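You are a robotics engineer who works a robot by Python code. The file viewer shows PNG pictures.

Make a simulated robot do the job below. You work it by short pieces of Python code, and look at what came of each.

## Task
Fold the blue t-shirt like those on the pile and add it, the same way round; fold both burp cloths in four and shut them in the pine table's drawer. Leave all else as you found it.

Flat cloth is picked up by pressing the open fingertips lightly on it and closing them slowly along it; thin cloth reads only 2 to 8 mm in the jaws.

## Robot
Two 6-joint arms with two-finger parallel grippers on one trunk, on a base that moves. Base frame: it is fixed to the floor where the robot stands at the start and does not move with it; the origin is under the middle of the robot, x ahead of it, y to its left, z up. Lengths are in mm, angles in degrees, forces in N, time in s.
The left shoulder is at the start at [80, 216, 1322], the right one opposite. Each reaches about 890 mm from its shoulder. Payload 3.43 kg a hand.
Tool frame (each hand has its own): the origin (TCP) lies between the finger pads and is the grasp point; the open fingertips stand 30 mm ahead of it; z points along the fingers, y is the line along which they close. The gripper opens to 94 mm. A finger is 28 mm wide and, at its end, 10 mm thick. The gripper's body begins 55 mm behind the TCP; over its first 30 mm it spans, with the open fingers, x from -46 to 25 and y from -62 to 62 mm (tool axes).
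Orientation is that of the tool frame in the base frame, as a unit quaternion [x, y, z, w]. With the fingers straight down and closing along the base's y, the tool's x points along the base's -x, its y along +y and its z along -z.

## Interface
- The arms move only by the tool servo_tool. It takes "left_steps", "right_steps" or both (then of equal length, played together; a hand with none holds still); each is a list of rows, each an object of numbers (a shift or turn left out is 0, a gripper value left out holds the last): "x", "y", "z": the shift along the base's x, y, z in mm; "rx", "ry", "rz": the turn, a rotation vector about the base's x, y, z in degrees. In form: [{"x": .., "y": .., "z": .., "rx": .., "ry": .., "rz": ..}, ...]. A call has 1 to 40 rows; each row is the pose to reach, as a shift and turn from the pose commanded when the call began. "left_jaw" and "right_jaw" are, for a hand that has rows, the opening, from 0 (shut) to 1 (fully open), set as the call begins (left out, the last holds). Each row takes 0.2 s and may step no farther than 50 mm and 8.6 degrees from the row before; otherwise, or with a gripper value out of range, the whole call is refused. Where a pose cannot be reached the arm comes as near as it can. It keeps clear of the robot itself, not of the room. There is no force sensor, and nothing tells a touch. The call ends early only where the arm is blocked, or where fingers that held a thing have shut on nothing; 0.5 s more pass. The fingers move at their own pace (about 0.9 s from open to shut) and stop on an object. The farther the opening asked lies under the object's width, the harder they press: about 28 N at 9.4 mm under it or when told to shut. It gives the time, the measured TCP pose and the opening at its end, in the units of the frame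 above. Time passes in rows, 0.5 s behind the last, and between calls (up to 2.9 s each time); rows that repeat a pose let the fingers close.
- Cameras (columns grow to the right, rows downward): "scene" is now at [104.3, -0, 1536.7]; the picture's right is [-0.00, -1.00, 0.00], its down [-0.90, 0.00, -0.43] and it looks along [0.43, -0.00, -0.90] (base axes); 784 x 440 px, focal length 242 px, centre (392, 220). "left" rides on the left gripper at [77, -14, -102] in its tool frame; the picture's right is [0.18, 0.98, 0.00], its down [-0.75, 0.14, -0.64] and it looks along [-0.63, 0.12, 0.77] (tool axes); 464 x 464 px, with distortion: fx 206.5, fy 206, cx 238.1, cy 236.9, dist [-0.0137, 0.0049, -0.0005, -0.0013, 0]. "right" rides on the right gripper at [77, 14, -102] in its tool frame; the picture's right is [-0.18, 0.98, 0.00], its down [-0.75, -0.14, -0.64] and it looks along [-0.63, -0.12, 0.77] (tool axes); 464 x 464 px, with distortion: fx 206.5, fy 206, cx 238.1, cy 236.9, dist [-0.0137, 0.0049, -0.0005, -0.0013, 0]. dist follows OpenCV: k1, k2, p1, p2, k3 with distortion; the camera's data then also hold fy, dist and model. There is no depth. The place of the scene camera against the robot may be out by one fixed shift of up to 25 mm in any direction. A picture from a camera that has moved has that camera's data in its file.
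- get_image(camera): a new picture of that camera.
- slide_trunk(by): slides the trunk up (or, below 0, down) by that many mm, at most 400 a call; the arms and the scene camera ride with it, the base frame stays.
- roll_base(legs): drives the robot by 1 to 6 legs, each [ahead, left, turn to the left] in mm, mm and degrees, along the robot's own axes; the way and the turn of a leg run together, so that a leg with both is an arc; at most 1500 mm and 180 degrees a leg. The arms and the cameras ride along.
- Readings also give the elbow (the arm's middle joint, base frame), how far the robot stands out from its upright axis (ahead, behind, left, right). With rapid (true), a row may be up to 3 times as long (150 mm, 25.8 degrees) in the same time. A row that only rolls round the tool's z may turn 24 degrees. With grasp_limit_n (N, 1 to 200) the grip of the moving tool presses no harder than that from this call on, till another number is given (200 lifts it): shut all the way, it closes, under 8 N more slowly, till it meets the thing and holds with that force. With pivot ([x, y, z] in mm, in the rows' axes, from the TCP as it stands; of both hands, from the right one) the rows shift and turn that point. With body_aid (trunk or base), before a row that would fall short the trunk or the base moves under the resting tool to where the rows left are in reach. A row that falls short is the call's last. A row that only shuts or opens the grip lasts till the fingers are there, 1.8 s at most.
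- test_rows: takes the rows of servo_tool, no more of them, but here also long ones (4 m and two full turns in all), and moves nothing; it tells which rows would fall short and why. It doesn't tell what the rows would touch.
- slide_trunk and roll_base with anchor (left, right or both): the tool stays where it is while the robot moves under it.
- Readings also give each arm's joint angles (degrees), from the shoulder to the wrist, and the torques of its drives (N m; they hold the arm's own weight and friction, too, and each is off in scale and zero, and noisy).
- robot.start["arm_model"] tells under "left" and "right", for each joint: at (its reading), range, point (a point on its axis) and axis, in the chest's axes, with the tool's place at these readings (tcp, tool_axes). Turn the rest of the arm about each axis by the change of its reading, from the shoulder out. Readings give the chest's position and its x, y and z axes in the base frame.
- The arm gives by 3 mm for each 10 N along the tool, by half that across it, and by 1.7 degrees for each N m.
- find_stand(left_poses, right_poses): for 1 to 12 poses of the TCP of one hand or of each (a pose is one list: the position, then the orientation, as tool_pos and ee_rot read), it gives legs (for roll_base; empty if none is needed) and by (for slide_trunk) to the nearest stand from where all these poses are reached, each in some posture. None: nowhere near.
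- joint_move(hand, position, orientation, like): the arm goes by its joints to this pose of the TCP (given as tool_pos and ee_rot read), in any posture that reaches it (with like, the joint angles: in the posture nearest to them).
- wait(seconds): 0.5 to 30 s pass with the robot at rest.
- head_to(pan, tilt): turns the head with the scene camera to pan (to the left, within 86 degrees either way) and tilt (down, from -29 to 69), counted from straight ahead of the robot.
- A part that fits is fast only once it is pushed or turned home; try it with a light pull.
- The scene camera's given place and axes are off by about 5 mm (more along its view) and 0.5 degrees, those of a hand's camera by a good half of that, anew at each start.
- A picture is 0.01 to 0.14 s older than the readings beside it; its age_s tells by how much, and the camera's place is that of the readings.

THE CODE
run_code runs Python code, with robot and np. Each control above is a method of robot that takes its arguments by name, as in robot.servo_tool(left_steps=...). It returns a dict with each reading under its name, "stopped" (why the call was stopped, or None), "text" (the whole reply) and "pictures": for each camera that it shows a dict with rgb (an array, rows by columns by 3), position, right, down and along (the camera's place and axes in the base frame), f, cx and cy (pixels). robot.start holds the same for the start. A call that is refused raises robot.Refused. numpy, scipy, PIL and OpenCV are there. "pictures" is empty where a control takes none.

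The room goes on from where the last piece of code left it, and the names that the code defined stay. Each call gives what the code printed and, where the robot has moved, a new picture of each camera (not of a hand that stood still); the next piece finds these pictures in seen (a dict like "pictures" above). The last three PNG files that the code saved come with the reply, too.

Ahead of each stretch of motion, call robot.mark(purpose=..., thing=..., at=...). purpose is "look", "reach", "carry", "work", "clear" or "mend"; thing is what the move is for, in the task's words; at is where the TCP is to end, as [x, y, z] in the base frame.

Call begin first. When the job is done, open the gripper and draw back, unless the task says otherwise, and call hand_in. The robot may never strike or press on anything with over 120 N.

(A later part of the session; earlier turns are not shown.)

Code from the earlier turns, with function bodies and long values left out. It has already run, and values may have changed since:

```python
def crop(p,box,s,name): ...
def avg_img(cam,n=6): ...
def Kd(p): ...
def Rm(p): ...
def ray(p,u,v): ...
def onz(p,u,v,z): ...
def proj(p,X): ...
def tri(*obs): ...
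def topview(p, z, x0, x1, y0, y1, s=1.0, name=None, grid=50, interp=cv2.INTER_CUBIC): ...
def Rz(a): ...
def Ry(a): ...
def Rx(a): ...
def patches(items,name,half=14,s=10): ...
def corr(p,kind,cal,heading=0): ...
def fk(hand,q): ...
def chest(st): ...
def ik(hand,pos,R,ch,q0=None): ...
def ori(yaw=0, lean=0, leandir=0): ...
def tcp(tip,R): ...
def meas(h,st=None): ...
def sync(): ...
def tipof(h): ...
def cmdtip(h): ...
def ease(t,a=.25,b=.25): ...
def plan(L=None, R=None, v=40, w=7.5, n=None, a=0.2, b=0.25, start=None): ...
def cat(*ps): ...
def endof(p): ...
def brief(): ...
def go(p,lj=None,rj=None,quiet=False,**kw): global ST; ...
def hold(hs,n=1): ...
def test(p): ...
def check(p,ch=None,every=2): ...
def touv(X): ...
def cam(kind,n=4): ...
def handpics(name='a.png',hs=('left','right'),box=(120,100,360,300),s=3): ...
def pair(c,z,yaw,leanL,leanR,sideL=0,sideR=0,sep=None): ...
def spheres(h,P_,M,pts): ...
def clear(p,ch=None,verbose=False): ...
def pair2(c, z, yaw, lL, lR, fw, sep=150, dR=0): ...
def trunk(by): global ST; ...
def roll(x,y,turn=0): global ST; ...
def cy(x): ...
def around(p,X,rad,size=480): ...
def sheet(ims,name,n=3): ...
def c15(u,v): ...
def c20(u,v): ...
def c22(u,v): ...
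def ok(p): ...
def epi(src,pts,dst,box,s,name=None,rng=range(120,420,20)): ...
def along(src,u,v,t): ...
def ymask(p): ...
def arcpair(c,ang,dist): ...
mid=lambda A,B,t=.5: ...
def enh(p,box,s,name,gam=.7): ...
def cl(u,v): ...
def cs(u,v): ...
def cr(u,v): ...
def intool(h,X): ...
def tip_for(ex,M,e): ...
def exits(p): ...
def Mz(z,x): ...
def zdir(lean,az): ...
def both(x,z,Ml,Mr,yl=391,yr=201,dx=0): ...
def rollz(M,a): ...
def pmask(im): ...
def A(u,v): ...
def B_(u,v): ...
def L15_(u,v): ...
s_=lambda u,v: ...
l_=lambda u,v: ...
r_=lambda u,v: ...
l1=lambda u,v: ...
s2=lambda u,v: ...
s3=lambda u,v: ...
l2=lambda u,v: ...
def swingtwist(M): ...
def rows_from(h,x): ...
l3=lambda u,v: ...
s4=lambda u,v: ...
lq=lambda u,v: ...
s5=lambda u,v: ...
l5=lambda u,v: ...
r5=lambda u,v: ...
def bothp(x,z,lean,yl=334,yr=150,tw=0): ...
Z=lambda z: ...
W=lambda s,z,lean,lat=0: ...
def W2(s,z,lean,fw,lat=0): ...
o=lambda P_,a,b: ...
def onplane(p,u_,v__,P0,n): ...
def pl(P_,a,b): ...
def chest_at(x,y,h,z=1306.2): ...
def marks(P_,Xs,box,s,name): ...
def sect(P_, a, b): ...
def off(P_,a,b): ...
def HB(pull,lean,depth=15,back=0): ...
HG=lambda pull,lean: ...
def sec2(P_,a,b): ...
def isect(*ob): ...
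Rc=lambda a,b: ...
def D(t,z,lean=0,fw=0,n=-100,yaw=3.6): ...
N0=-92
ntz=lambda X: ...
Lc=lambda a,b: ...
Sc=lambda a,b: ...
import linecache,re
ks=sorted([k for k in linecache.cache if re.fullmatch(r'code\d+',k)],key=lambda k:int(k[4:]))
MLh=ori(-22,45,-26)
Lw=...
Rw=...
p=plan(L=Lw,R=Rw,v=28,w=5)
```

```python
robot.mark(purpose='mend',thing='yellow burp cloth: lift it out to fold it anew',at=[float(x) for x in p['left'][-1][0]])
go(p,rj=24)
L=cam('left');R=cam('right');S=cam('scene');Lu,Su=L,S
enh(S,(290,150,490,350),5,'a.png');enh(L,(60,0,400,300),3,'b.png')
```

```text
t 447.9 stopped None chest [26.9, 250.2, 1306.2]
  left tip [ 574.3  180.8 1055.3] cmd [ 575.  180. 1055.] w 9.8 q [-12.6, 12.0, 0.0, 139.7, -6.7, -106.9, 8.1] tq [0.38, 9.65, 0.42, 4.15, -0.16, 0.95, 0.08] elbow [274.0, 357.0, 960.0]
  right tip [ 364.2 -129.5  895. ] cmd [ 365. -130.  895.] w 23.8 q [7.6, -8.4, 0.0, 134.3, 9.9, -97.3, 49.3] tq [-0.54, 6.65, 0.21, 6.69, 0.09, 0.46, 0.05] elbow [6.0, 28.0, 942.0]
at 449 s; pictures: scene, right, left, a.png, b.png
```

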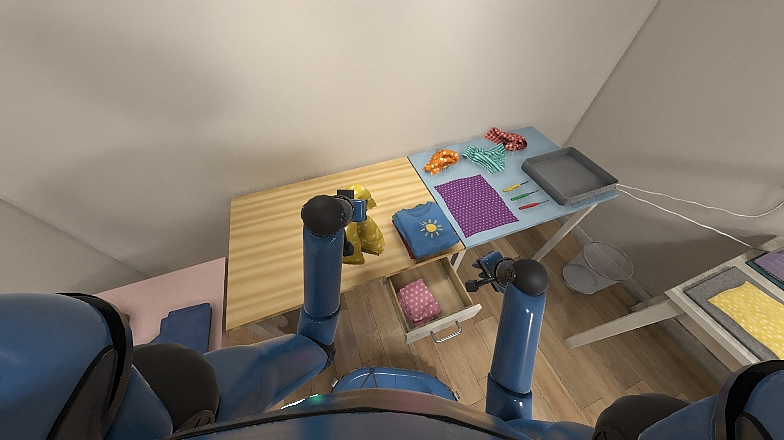

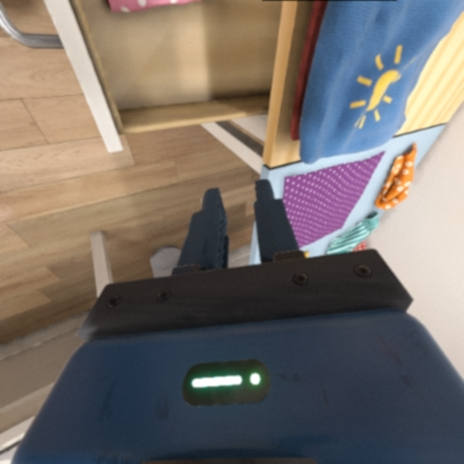

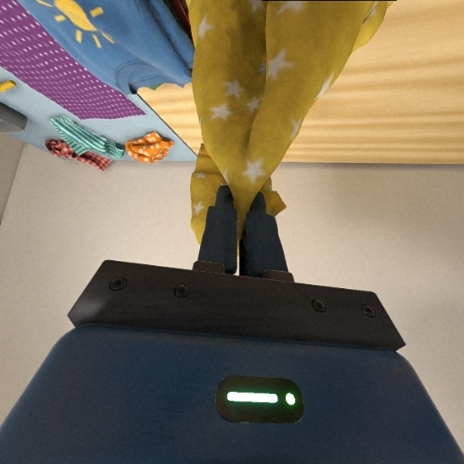

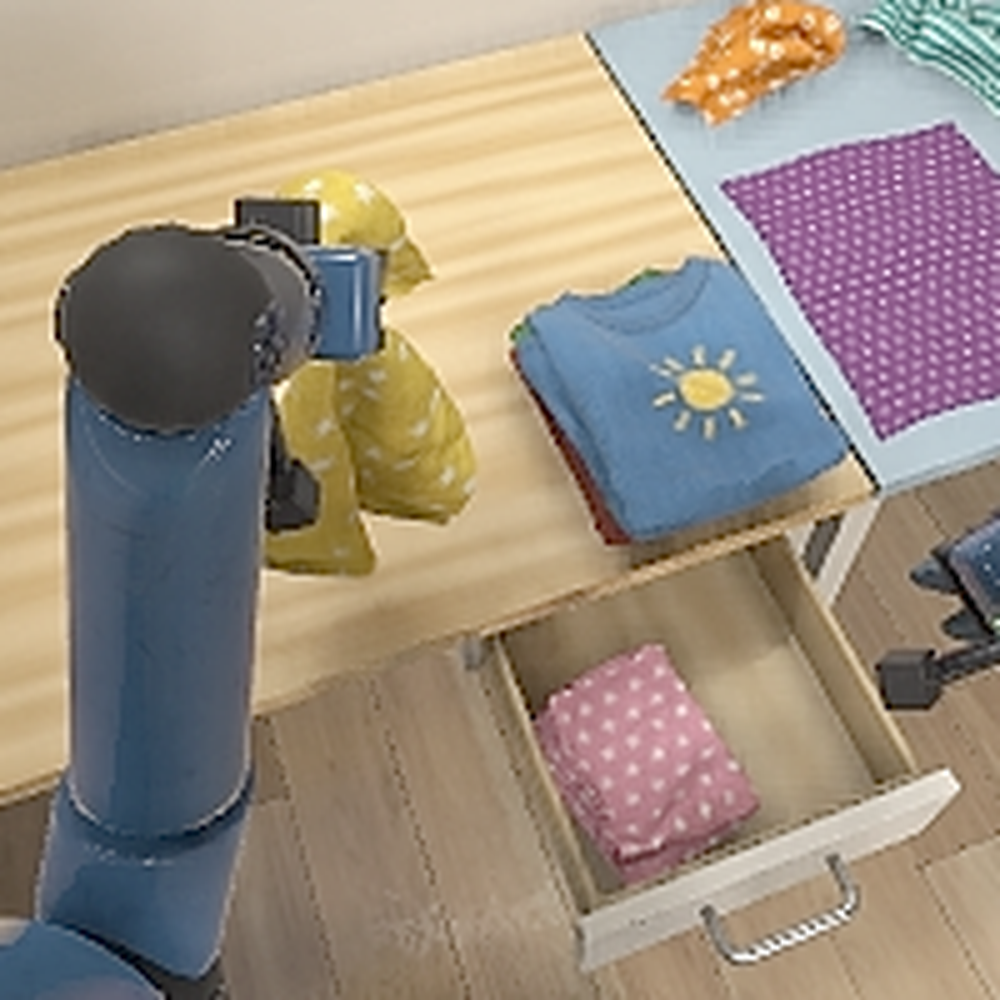

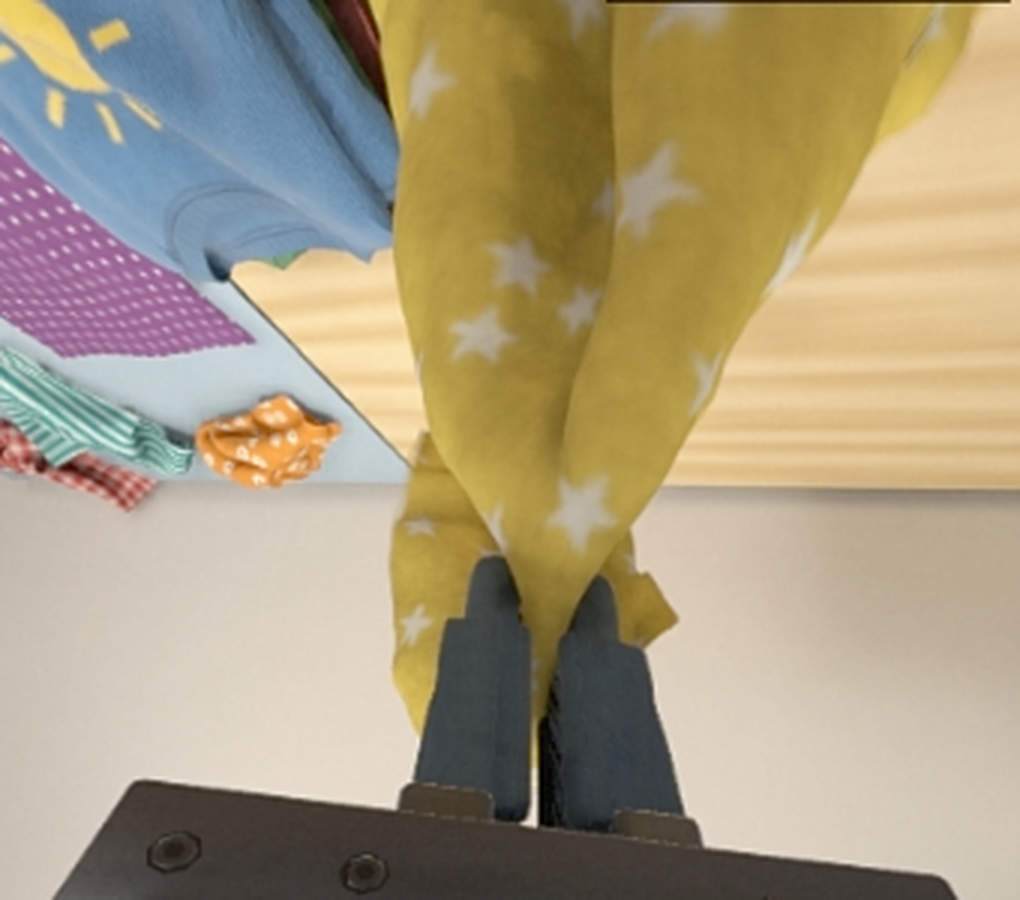

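```python
robot.mark(purpose='mend',thing='yellow burp cloth: bring it over the table to fold it anew',at=[740,432,1076])
ST=robot.roll_base(legs=[[161,129,17]]);sync();brief();print(ST['stopped'],ST['robot x, y, heading'],ST['stands out'])
L=cam('left');R=cam('right');S=cam('scene');enh(S,(290,150,420,290),7,'a.png')
```

```text
t 451.3 stopped None chest [214.1, 337.0, 1306.2]
  left tip [ 757.2  431.7 1054.6] cmd [ 757.2  431.7 1054.6] w 9.8 q [-12.6, 11.9, 0.0, 139.7, -6.7, -106.9, 8.1] tq [0.68, 10.71, 0.46, 4.23, 0.07, 0.79, 0.01] elbow [417.0, 511.0, 959.0]
  right tip [648.3  73.1 895.2] cmd [648.3  73.1 895.2] w 23.8 q [7.6, -8.3, 0.0, 134.3, 9.9, -97.4, 49.2] tq [-0.29, 6.35, 0.16, 6.47, 0.11, 0.45, 0.02] elbow [259.0, 118.0, 942.0]
None [211.1, 336.6, -5.0] [540.0, 380.0, 380.0, 340.0]
at 452 s; pictures: scene, right, left, a.png
```

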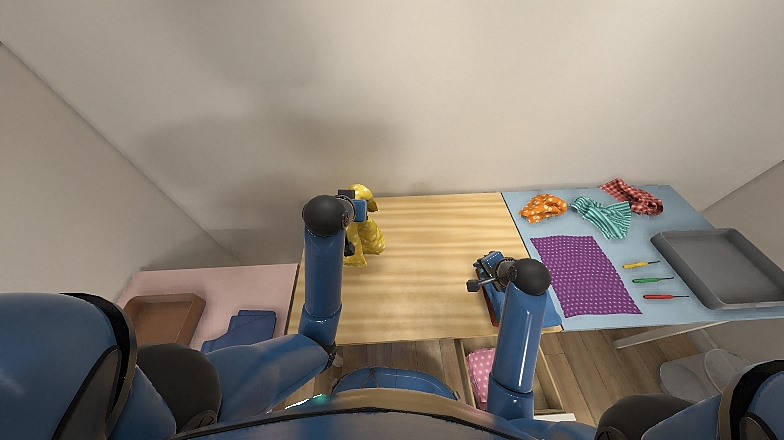

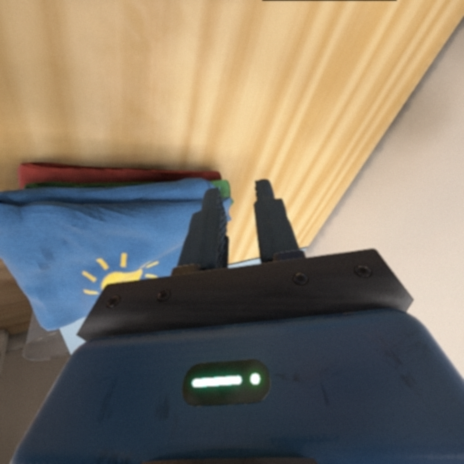

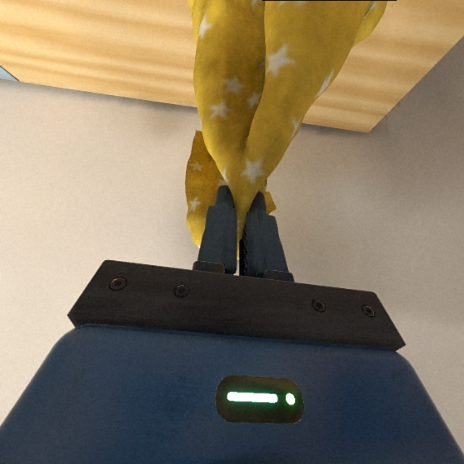

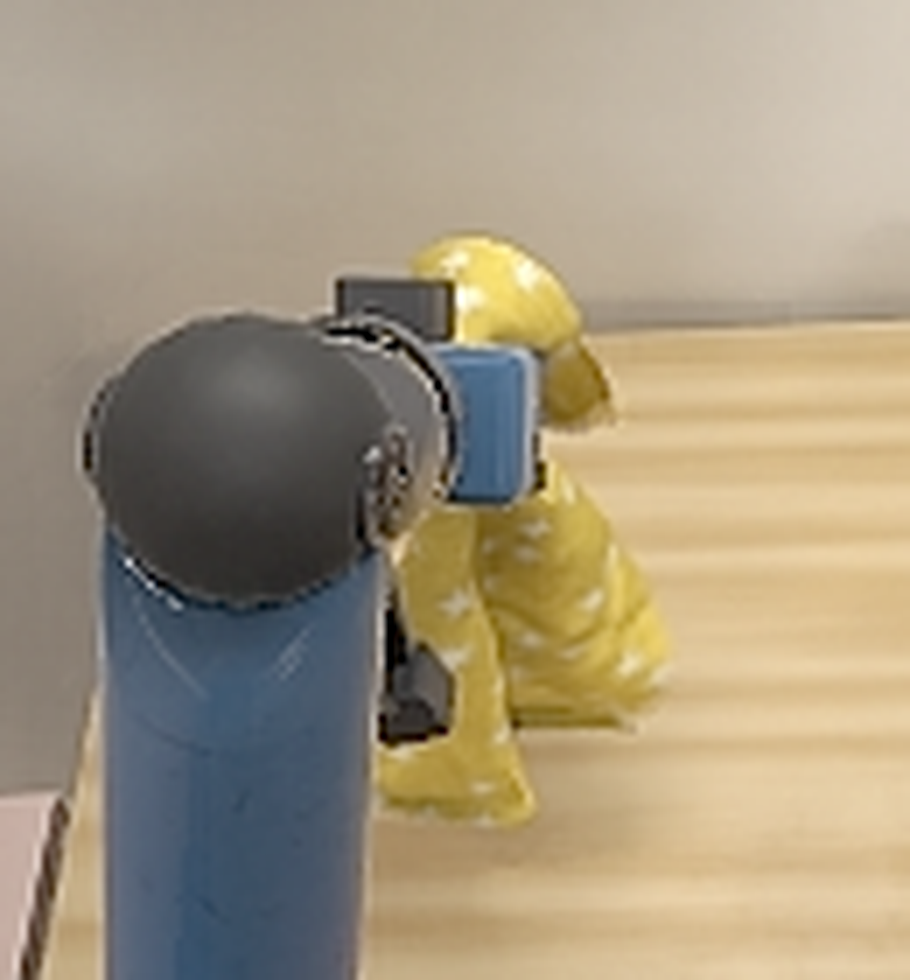

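```python
Lw=[((850,405,1040),ori(-3,44,-6)),((893,392,1012),ori(0,42,-3)),((855,390,975),ori(0,40,-3)),((765,390,915),ori(0,37,-4)),((670,390,850),ori(0,32,-6)),((600,390,795),ori(0,26,-8))]
p=plan(L=Lw,v=24,w=5)
print(len(p['left']));check(p,every=5);print(ok(p));clear(p)
```

```text
28
left 0 [ 738.  434. 1076.] q [ -13.   12.    0.  139.   -7. -107.    8.] err 0.0 elbow [419. 511. 960.]
left 5 [ 810.  413. 1067.] q [ -13.   20.    0.  124.   -8. -100.   10.] err 0.0 elbow [462. 496. 978.]
left 10 [ 844.  391. 1004.] q [-15.  21.   0. 111. -11. -92.  16.] err 0.0 elbow [463. 489. 980.]
left 15 [746. 391. 938.] q [-20.   4.   0. 121. -12. -90.  21.] err 0.0 elbow [369. 518. 947.]
left 20 [650. 392. 872.] q [-27. -11.   0. 126. -13. -87.  29.] err 0.0 elbow [285. 561. 943.]
left 25 [592. 392. 826.] q [-32. -18.   0. 126. -12. -84.  35.] err 0.0 elbow [249. 591. 950.]
left 27 [587. 392. 822.] q [-32. -19.   0. 125. -12. -84.  36.] err 0.0 elbow [247. 594. 951.]
True
arm gap [257, 256, 255, 253, 252, 252, 249, 243, 239, 238, 233, 223, 213, 205, 199, 194, 192, 191, 187, 184, 183, 184, 186, 187, 189, 190, 191, 191]
over table [142, 144, 147, 150, 155, 161, 167, 174, 178, 173, 162, 154, 146, 163, 157, 166, 160, 155, 156, 145, 134, 125, 116, 109, 104, 100, 97, 96]
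at 455 s; pictures: scene
```

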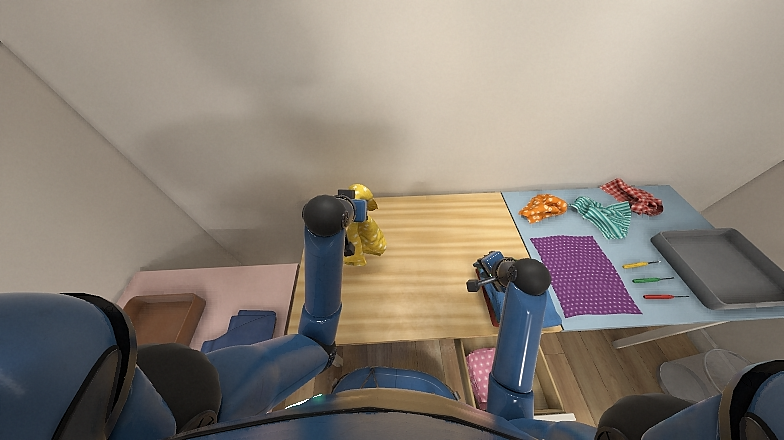

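```python
Lw=Lw[:5]
Rw=[((660,95,895),ori(-45,29,8)),((675,120,890),ori(-22,28,12)),((690,145,885),ori(-5,27,16)),((705,175,875),ori(18,26,24)),((715,200,865),ori(40,26,32))]
p=plan(L=Lw,R=Rw,v=24,w=7)
print(len(p['left']));clear(p);assert ok(p)
robot.mark(purpose='mend',thing='yellow burp cloth: lay it out on the table',at=[float(x) for x in p['left'][-1][0]])
go(p,rj=44)
L=cam('left');R=cam('right');S=cam('scene');La,Ra,Sa=L,R,S
topview(S,765,560,980,200,600,s=2.2,name='a.png');topview(R,765,560,980,200,600,s=2.2,name='b.png')
```

```text
25
arm gap [257, 255, 253, 250, 248, 242, 236, 234, 225, 212, 192, 171, 157, 146, 130, 117, 106, 98, 94, 91, 88, 88, 88, 88, 88]
over table [142, 144, 148, 152, 157, 163, 168, 174, 178, 179, 172, 162, 154, 146, 164, 157, 159, 158, 155, 157, 151, 145, 140, 138, 137]
t 461.1 stopped None chest [213.2, 336.2, 1306.2]
  left tip [669.6 389.5 850.4] cmd [670. 390. 850.] w 9.8 q [-26.3, -10.0, 0.0, 126.2, -13.2, -87.0, 28.6] tq [0.78, 5.49, 0.4, 6.33, -0.23, 0.48, -0.04] elbow [288.0, 558.0, 943.0]
  right tip [714.2 199.  865. ] cmd [715. 200. 865.] w 43.7 q [-9.8, 3.9, 0.0, 116.6, 11.6, -97.0, -31.4] tq [0.0, 10.23, 0.19, 6.78, 0.2, 0.39, 0.04] elbow [336.0, 120.0, 947.0]
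at 461 s; pictures: scene, right, left, a.png, b.png
```

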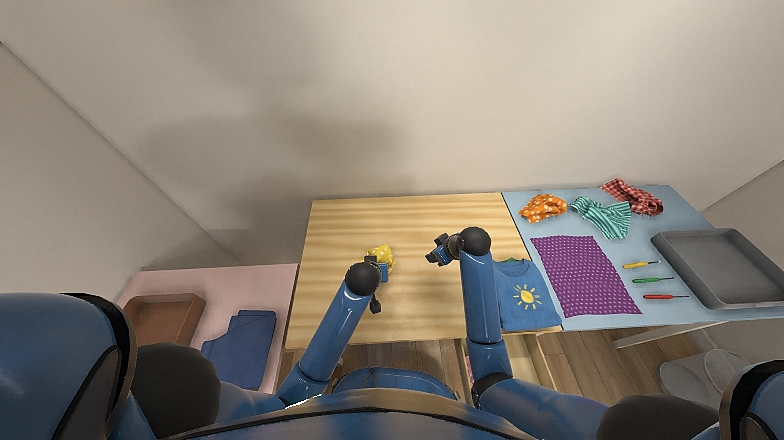

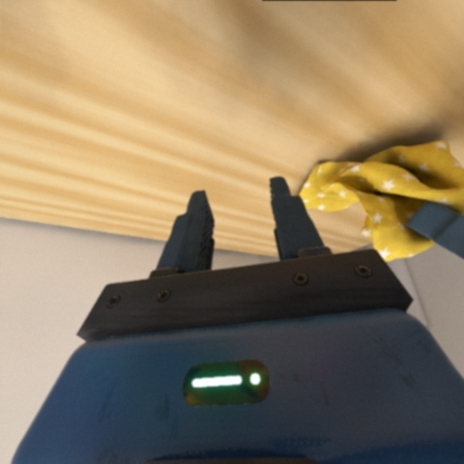

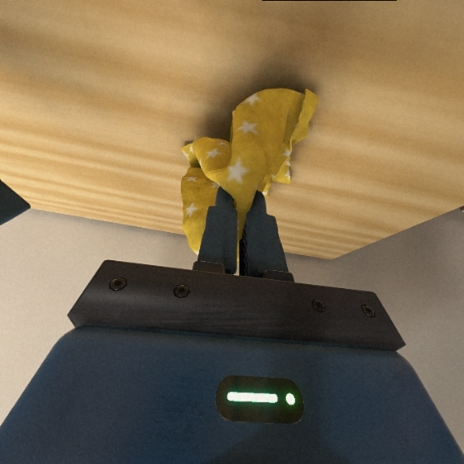

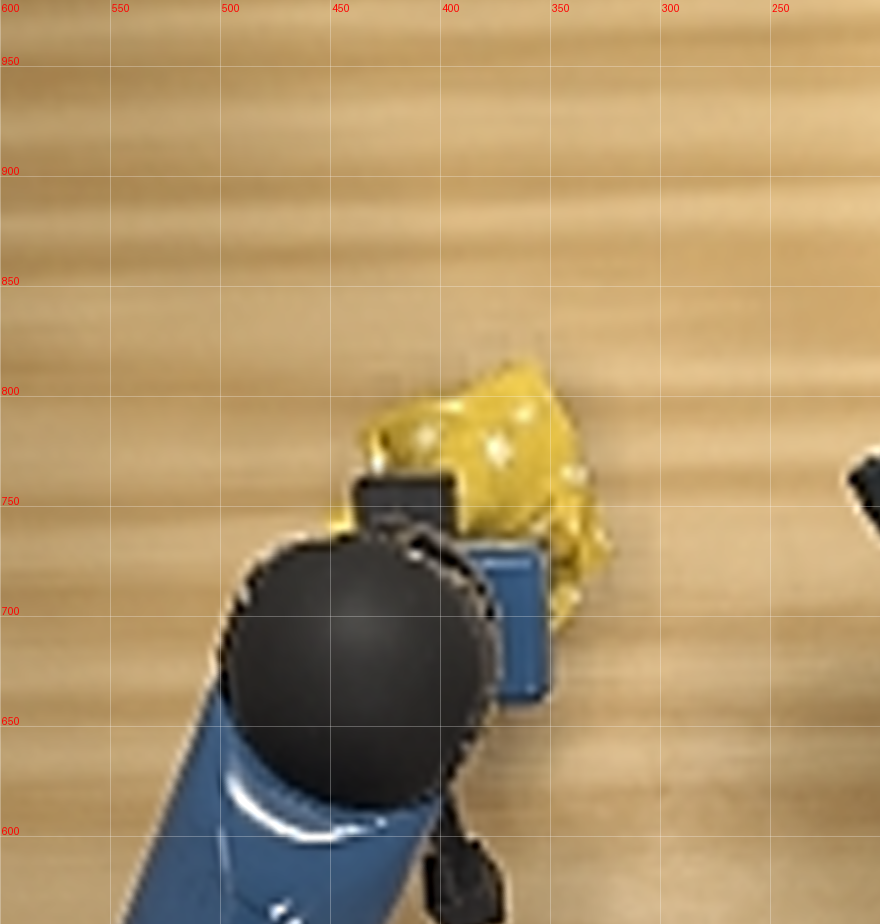

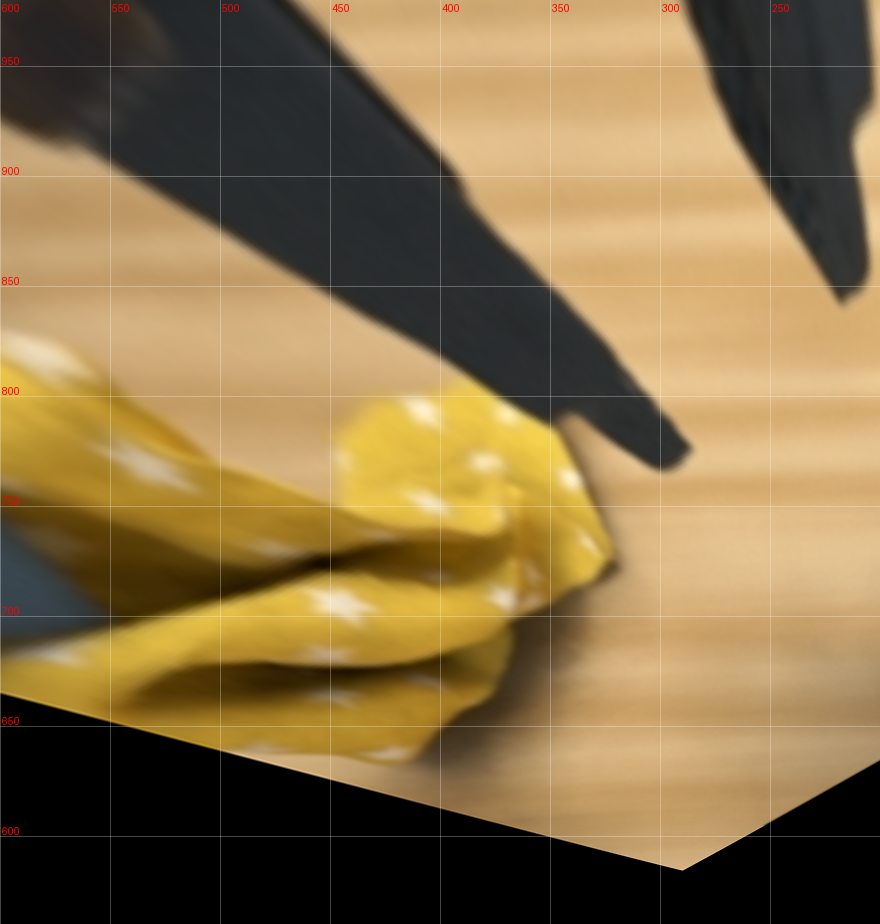

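```python
La,Ra,Sa=cam('left',8),cam('right',8),cam('scene',8)
enh(La,(160,70,340,270),5,'a.png',gam=.7);enh(Ra,(280,120,464,280),6,'b.png',gam=.8);enh(Sa,(350,230,410,290),14,'c.png',gam=.8)
```

```text
at 461 s; pictures: a.png, b.png, c.png
```

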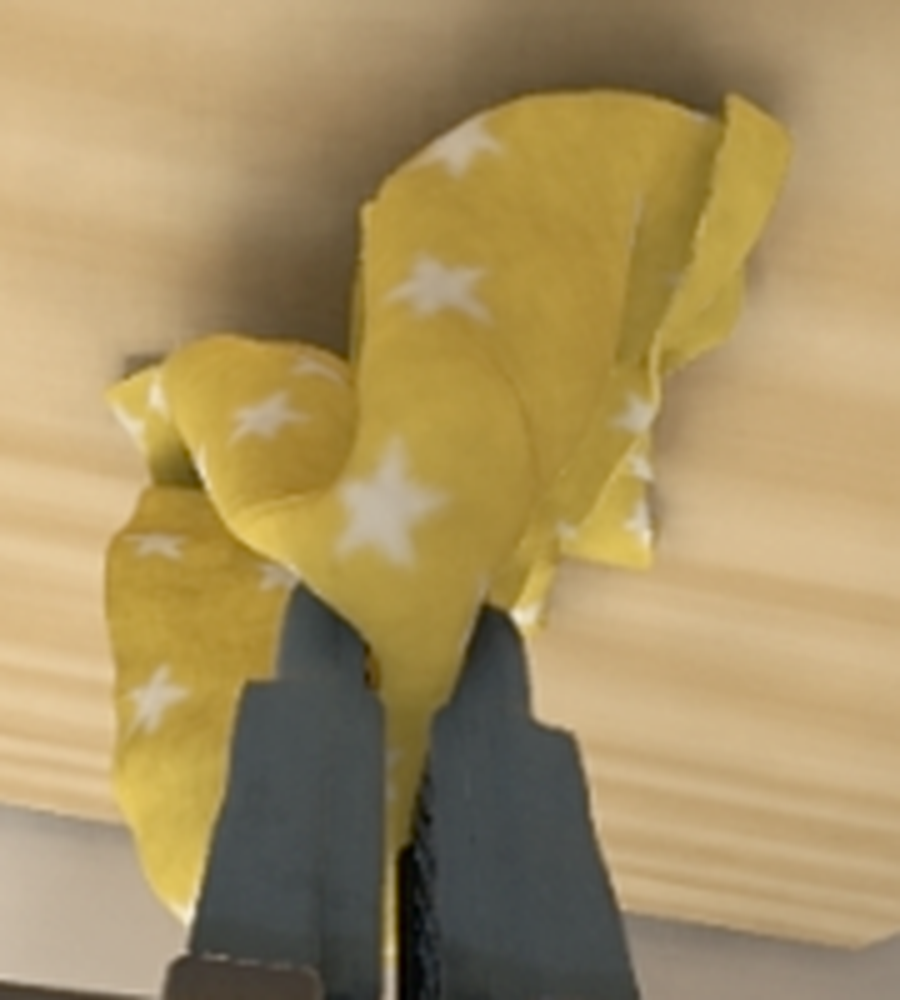

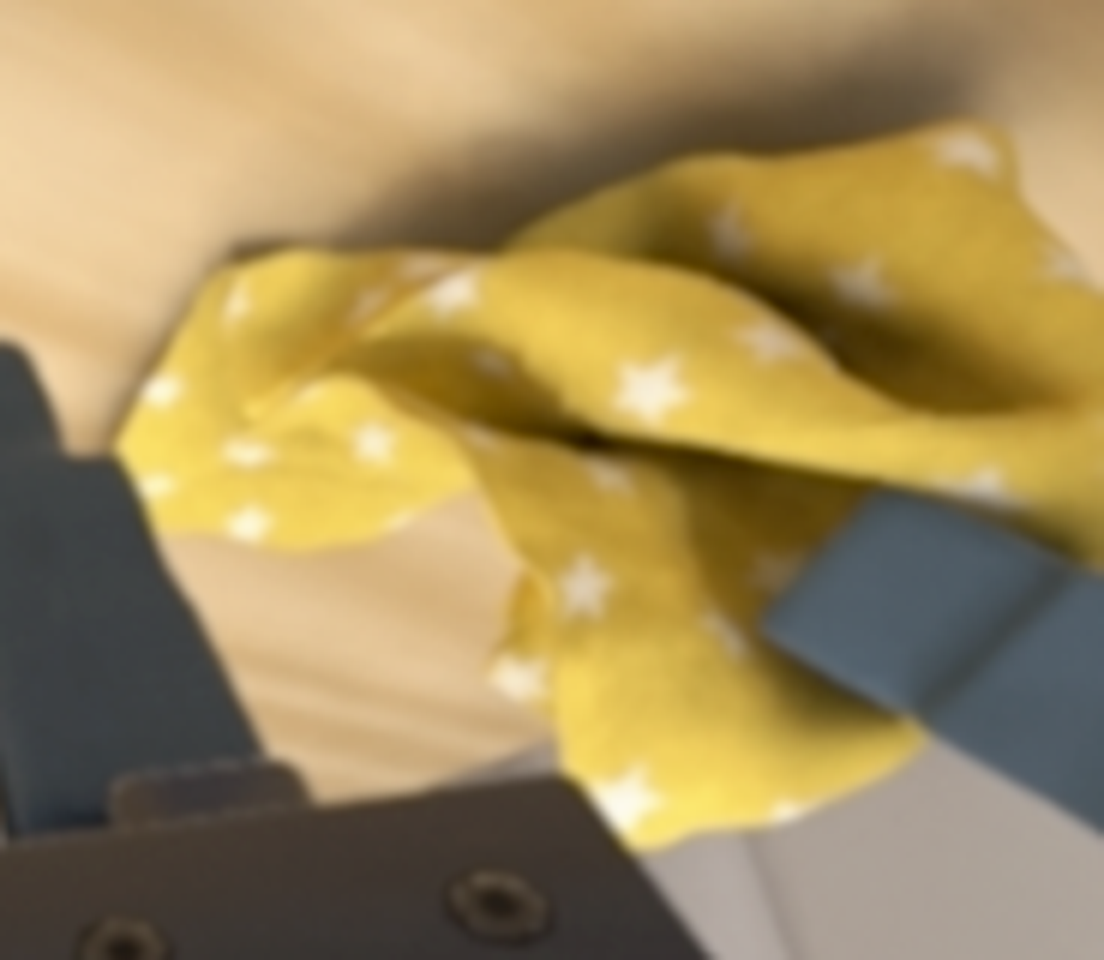

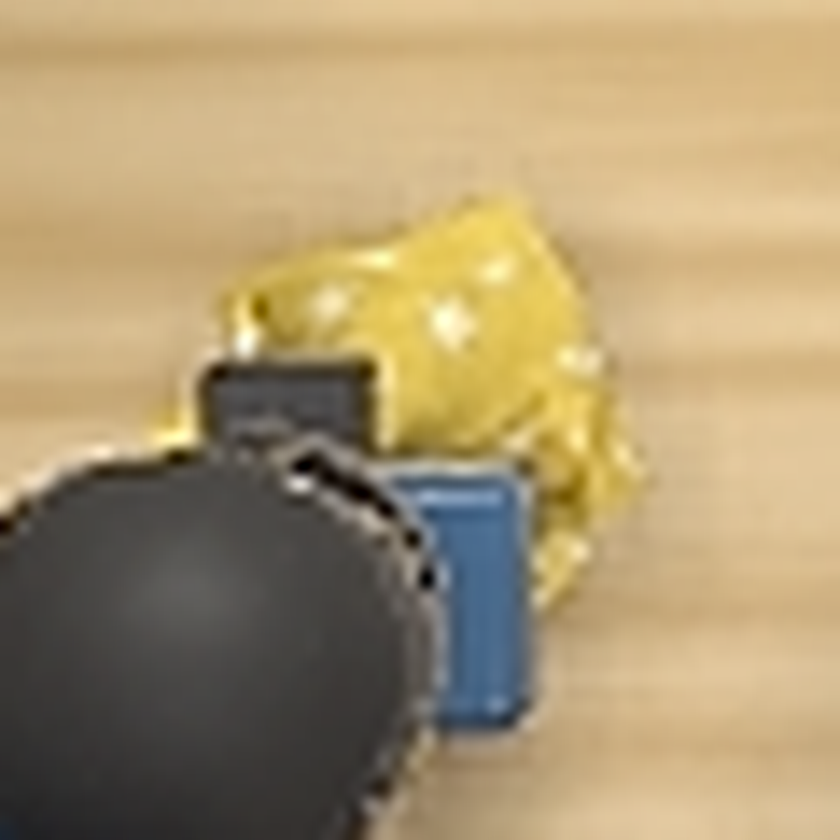

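```python
Lw=[((628,378,830),ori(6,29,0)),((572,362,812),ori(12,26,4))]
Rw=[((765,300,880),ori(35,20,30)),((790,410,875),ori(30,13,30))]
p=plan(L=Lw,R=Rw,v=22,w=6)
print(len(p['left']));clear(p);check(p,every=20);assert ok(p)
robot.mark(purpose='mend',thing='yellow burp cloth: reach for a corner',at=[float(x) for x in p['right'][-1][0]])
go(p)
Lb,Rb,Sb=cam('left',6),cam('right',6),cam('scene',6)
topview(Sb,765,520,900,240,560,s=2.6,name='a.png');topview(Rb,765,560,860,270,520,s=3.6,name='b.png',grid=20)
```

```text
14
arm gap [85, 78, 70, 63, 57, 59, 65, 59, 50, 37, 28, 24, 21, 20]
over table [136, 135, 133, 131, 128, 126, 124, 122, 120, 118, 116, 114, 114, 113]
left 0 [653. 391. 875.] q [-26. -10.   0. 126. -13. -87.  29.] err 0.0 elbow [287. 559. 943.]
left 13 [559. 361. 839.] q [-45. -16.   0. 126. -21. -94.  58.] err 0.0 elbow [270. 593. 948.]
right 0 [706. 196. 893.] q [-10.   4.   0. 116.  11. -97. -31.] err 0.0 elbow [339. 121. 948.]
right 13 [784. 407. 904.] q [-35.  34.   0.  77.   0. -98.  -0.] err 0.0 elbow [ 475.  230. 1025.]
t 464.3 stopped None chest [213.1, 336.2, 1306.2]
  left tip [571.3 361.2 812.4] cmd [572. 362. 812.] w 9.8 q [-45.6, -15.9, 0.0, 126.3, -21.2, -94.2, 57.7] tq [0.45, 3.53, 0.38, 6.24, -0.31, 0.43, 0.08] elbow [270.0, 594.0, 948.0]
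  right tip [789.5 409.4 874.9] cmd [790. 410. 875.] w 43.7 q [-34.7, 33.4, 0.0, 77.7, -0.1, -97.9, -0.5] tq [0.04, 19.08, 0.06, 7.37, 0.03, 0.23, 0.01] elbow [474.0, 229.0, 1024.0]
at 464 s; pictures: scene, right, left, a.png, b.png
```

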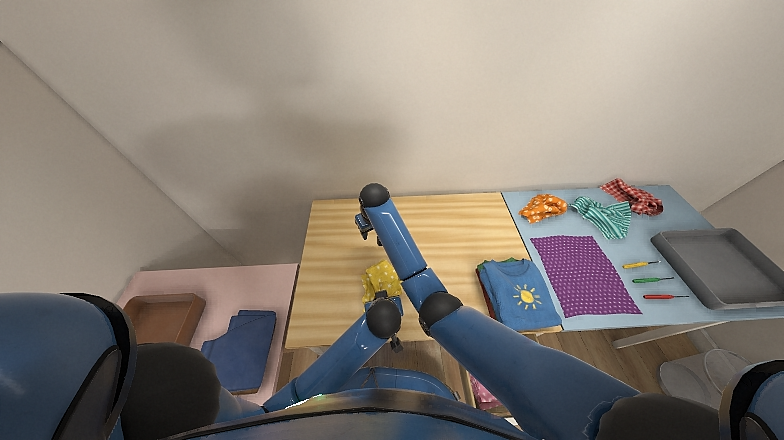

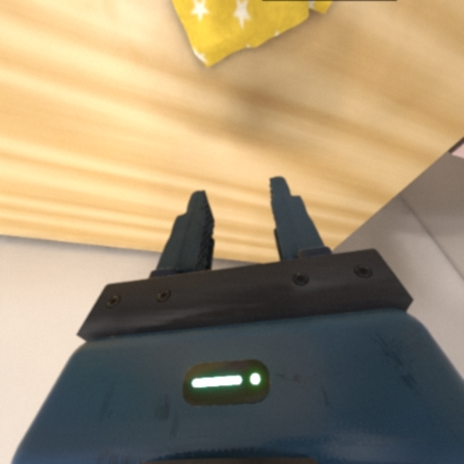

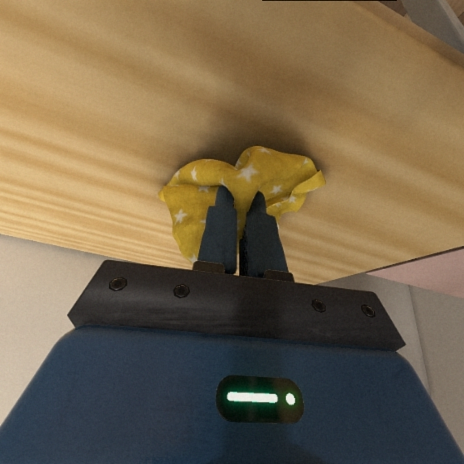

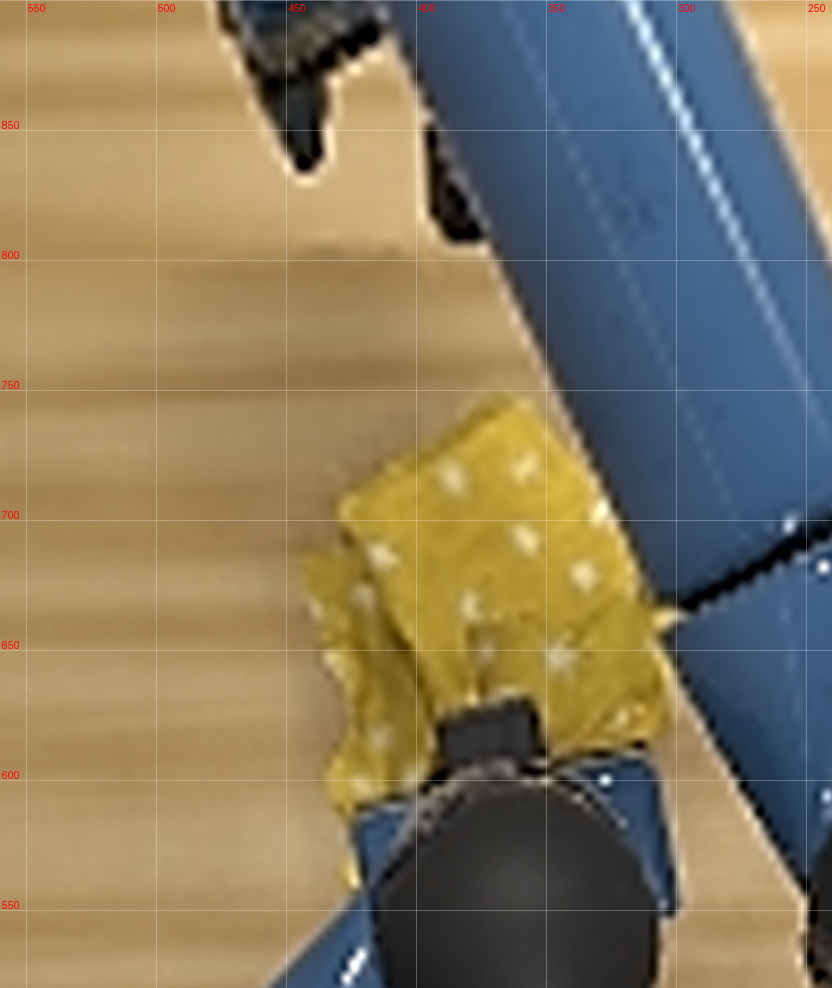

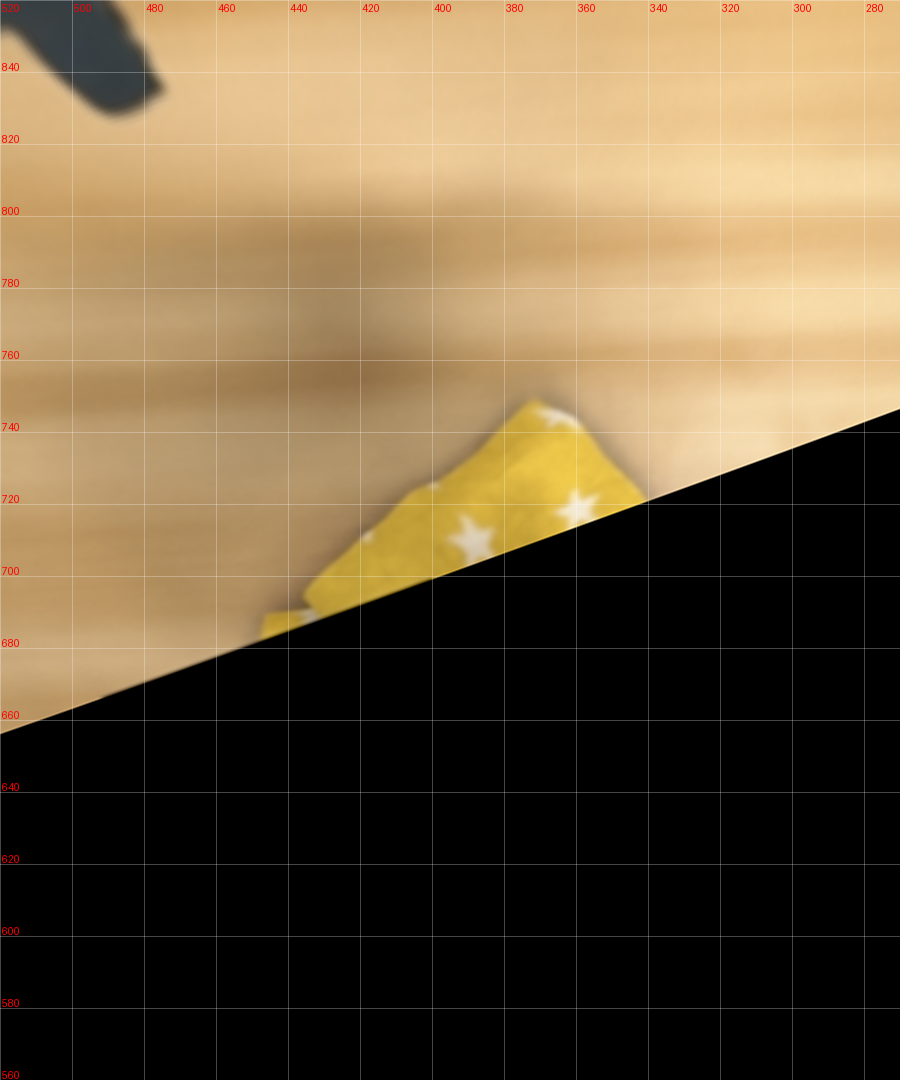

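```python
MRc=ori(129,2,219)
Lw=[((566,366,815),ori(10,26,2)),((560,420,862),ori(-15,24,-10)),((610,500,860),ori(-55,18,-45)),((655,520,845),ori(-85,14,-70))]
Rw=[((790,408,875),ori(34,13,30)),((785,395,868),ori(55,10,30)),((760,378,845),ori(95,4,30)),((731,370,812),MRc)]
p=cat(hold(['left','right'],2),plan(L=Lw,R=Rw,v=26,w=8))
print(len(p['left']));clear(p);check(p,every=8);print(ok(p))
```

```text
19
arm gap [20, 20, 22, 30, 40, 43, 51, 67, 86, 104, 111, 106, 104, 106, 99, 92, 86, 82, 80]
over table [113, 113, 114, 117, 129, 151, 165, 167, 167, 167, 166, 162, 157, 151, 145, 138, 133, 129, 128]
ik err [0, 0, 0, 0, 0, 0, 0, 0, 0, 0, 0, 0, 0, 0, 0, 0, 2, 2, 3]
left 0 [559. 361. 839.] q [-45. -16.   0. 126. -21. -94.  58.] err 0.0 elbow [270. 593. 948.]
left 8 [558. 454. 890.] q [-15. -23.   0. 142.   0. -97.  -8.] err 0.0 elbow [207. 582. 959.]
left 16 [647. 527. 876.] q [  10.   -2.    0.  123.   15. -115.  -80.] err 2.1 elbow [335. 546. 943.]
left 17 [651. 527. 875.] q [  10.   -1.    0.  122.   15. -115.  -82.] err 2.9 elbow [340. 547. 943.]
left 18 [653. 527. 874.] q [  10.   -1.    0.  121.   15. -115.  -83.] err 3.1 elbow [341. 547. 943.]
right 0 [784. 407. 904.] q [-35.  34.   0.  77.   0. -98.  -0.] err 0.0 elbow [ 475.  230. 1025.]
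right 8 [776. 386. 892.] q [ -33.   33.    0.   76.    1. -101.  -40.] err 0.0 elbow [ 477.  223. 1024.]
right 16 [735. 371. 846.] q [ -34.   30.    0.   73.   -0. -105.  -96.] err 0.0 elbow [ 462.  219. 1012.]
right 18 [732. 371. 842.] q [ -34.   30.    0.   73.   -0. -105. -100.] err 0.0 elbow [ 460.  219. 1011.]
True
at 464 s; pictures: scene
```

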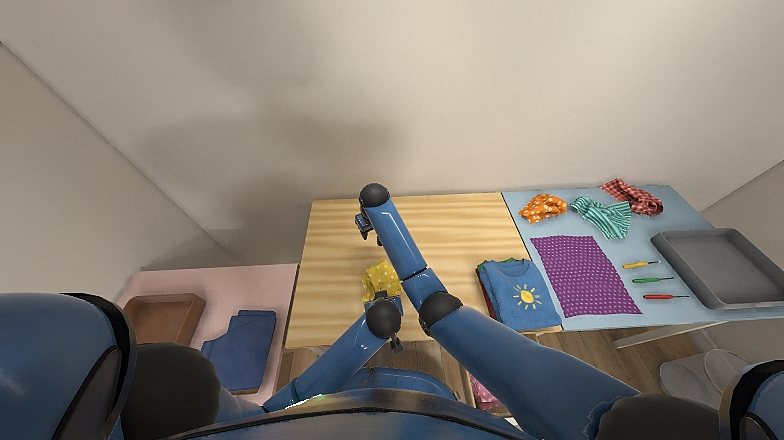

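```python
Lw[-1]=((660,510,828),ori(-85,14,-65));Lw[-2]=((610,495,855),ori(-55,19,-40))
p=cat(hold(['left','right'],2),plan(L=Lw,R=Rw,v=26,w=8))
clear(p);assert ok(p)
robot.mark(purpose='mend',thing='yellow burp cloth: let go of the pleat and reach for two corners',at=[729,371,790])
go(p,lj=44,rj=42)
Lb,Rb,Sb=cam('left',6),cam('right',6),cam('scene',6)
topview(Lb,765,500,800,280,560,s=3.2,name='a.png',grid=20);topview(Rb,765,600,800,270,480,s=4.4,name='b.png',grid=20)
```

```text
arm gap [20, 20, 22, 30, 41, 43, 51, 67, 85, 102, 111, 104, 100, 98, 91, 83, 75, 68, 65]
over table [113, 113, 114, 117, 129, 151, 165, 166, 166, 165, 163, 162, 157, 151, 145, 138, 133, 129, 128]
t 469.2 stopped None chest [213.2, 336.2, 1306.2]
  left tip [659.1 509.5 828.2] cmd [660. 510. 828.] w 43.7 q [7.9, -1.8, 0.0, 119.3, 13.9, -111.5, -82.1] tq [0.31, 7.26, 0.57, 6.19, 0.15, 0.19, 0.03] elbow [336.0, 546.0, 943.0]
  right tip [730.6 369.8 812.3] cmd [731. 370. 812.] w 43.7 q [-34.3, 30.0, 0.0, 73.2, -0.4, -105.2, -99.9] tq [0.15, 17.79, 0.15, 7.09, -0.05, -0.19, 0.06] elbow [460.0, 219.0, 1011.0]
at 469 s; pictures: scene, right, left, a.png, b.png
```

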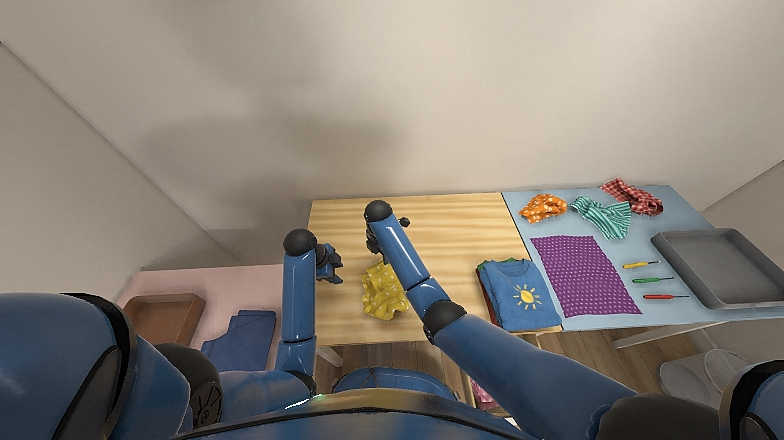

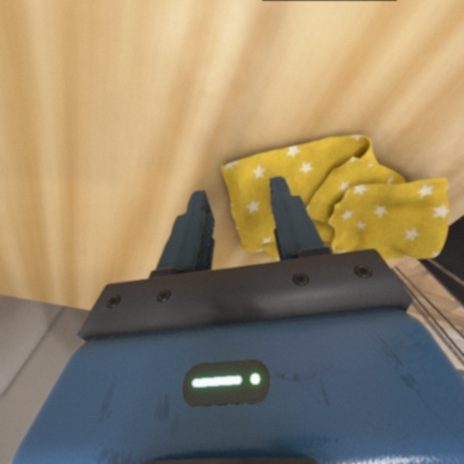

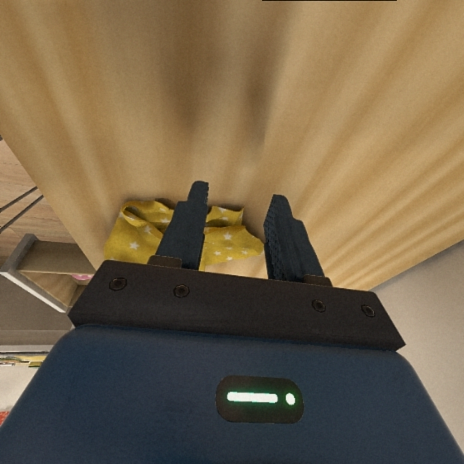

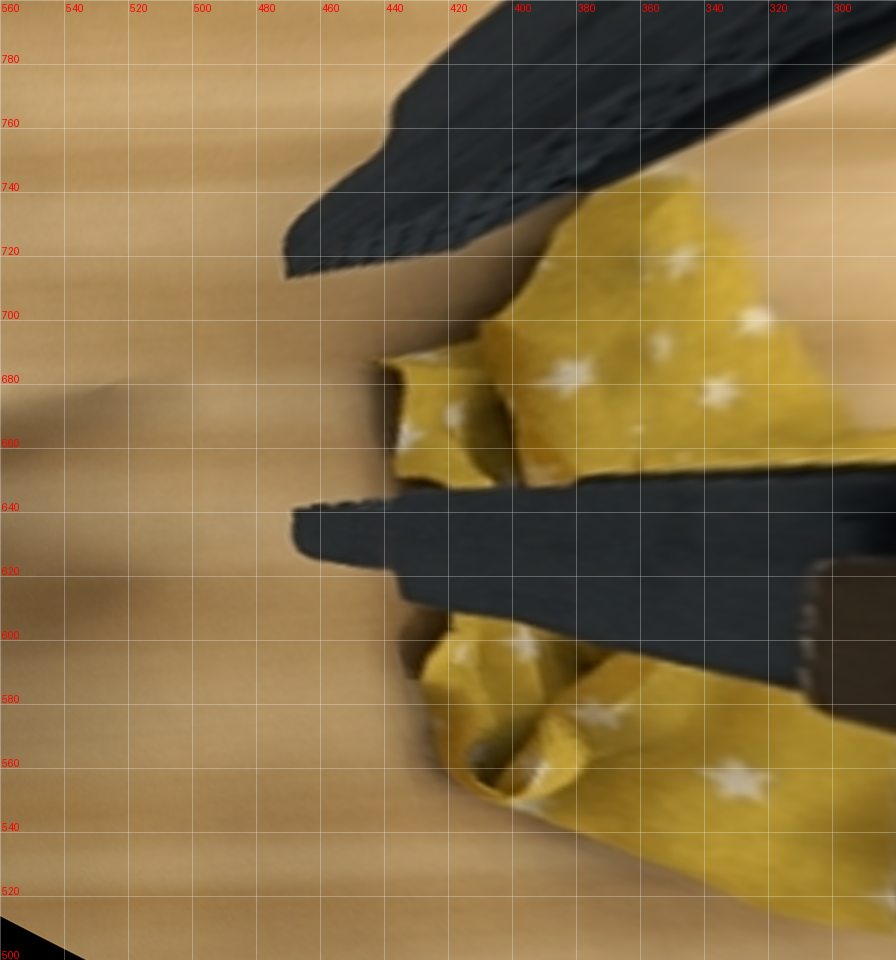

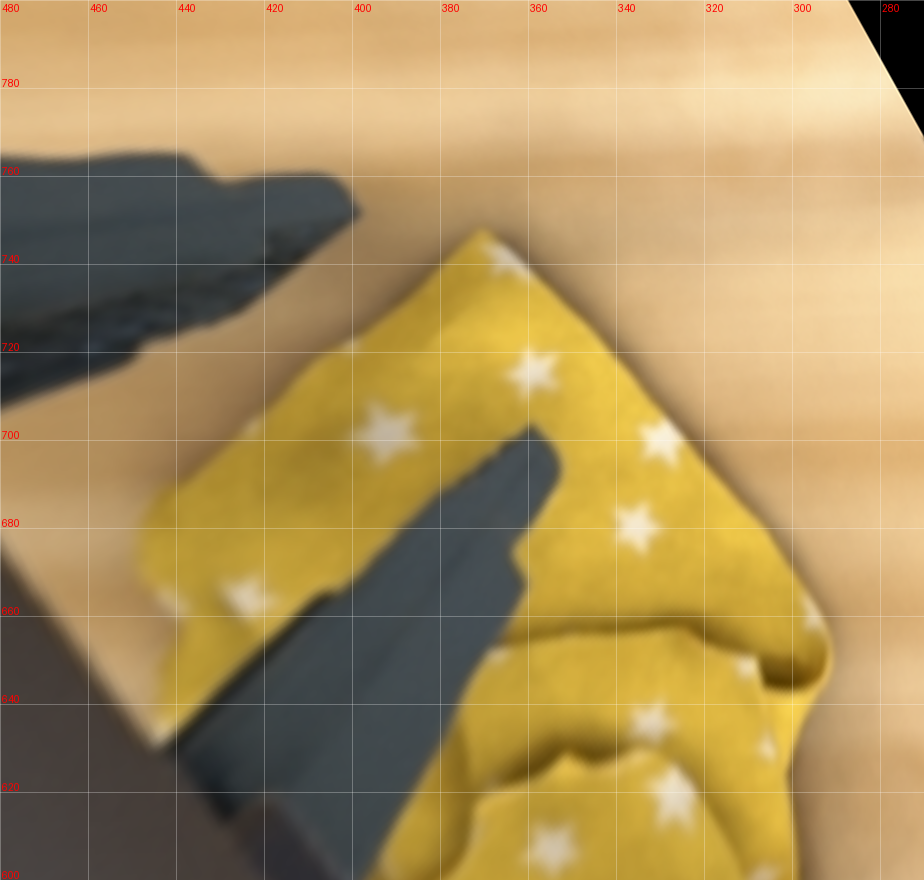

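```python
enh(Lb,(100,180,280,280),6,'a.png',gam=.75);enh(Rb,(200,120,400,280),5.5,'b.png',gam=.9);enh(Sb,(350,250,420,330),13,'c.png',gam=.85)
def fromtop(P_,x,y,z=765): return (P_,)+tuple(proj(P_,np.array([x,y,z],float)).ravel())
for nm,ob in(('star by corner',[fromtop(Rb,715.5,358.5),fromtop(Lb,718,347)]),('star mid',[fromtop(Rb,701,393),fromtop(Lb,692,353)]),('star side',[fromtop(Rb,700,330),fromtop(Lb,700,324)]),('edge star',[fromtop(Rb,721,400),fromtop(Lb,717,389)]),('left corner',[fromtop(Lb,687,443),fromtop(Sb,688,446)])):
    print(nm,tri(*ob))
```

```text
star by corner (array([716. , 356.4, 770.6]), [1.3, 1.3])
star mid (array([695.7, 382.6, 780.1]), [11.4, 11.4])
star side (array([699.8, 329.2, 767.5]), [1.2, 1.2])
edge star (array([718.4, 396.2, 769.2]), [4.1, 4.1])
left corner (array([686.3, 445.6, 767.8]), [0.3, 0.3])
at 469 s; pictures: a.png, b.png, c.png
```

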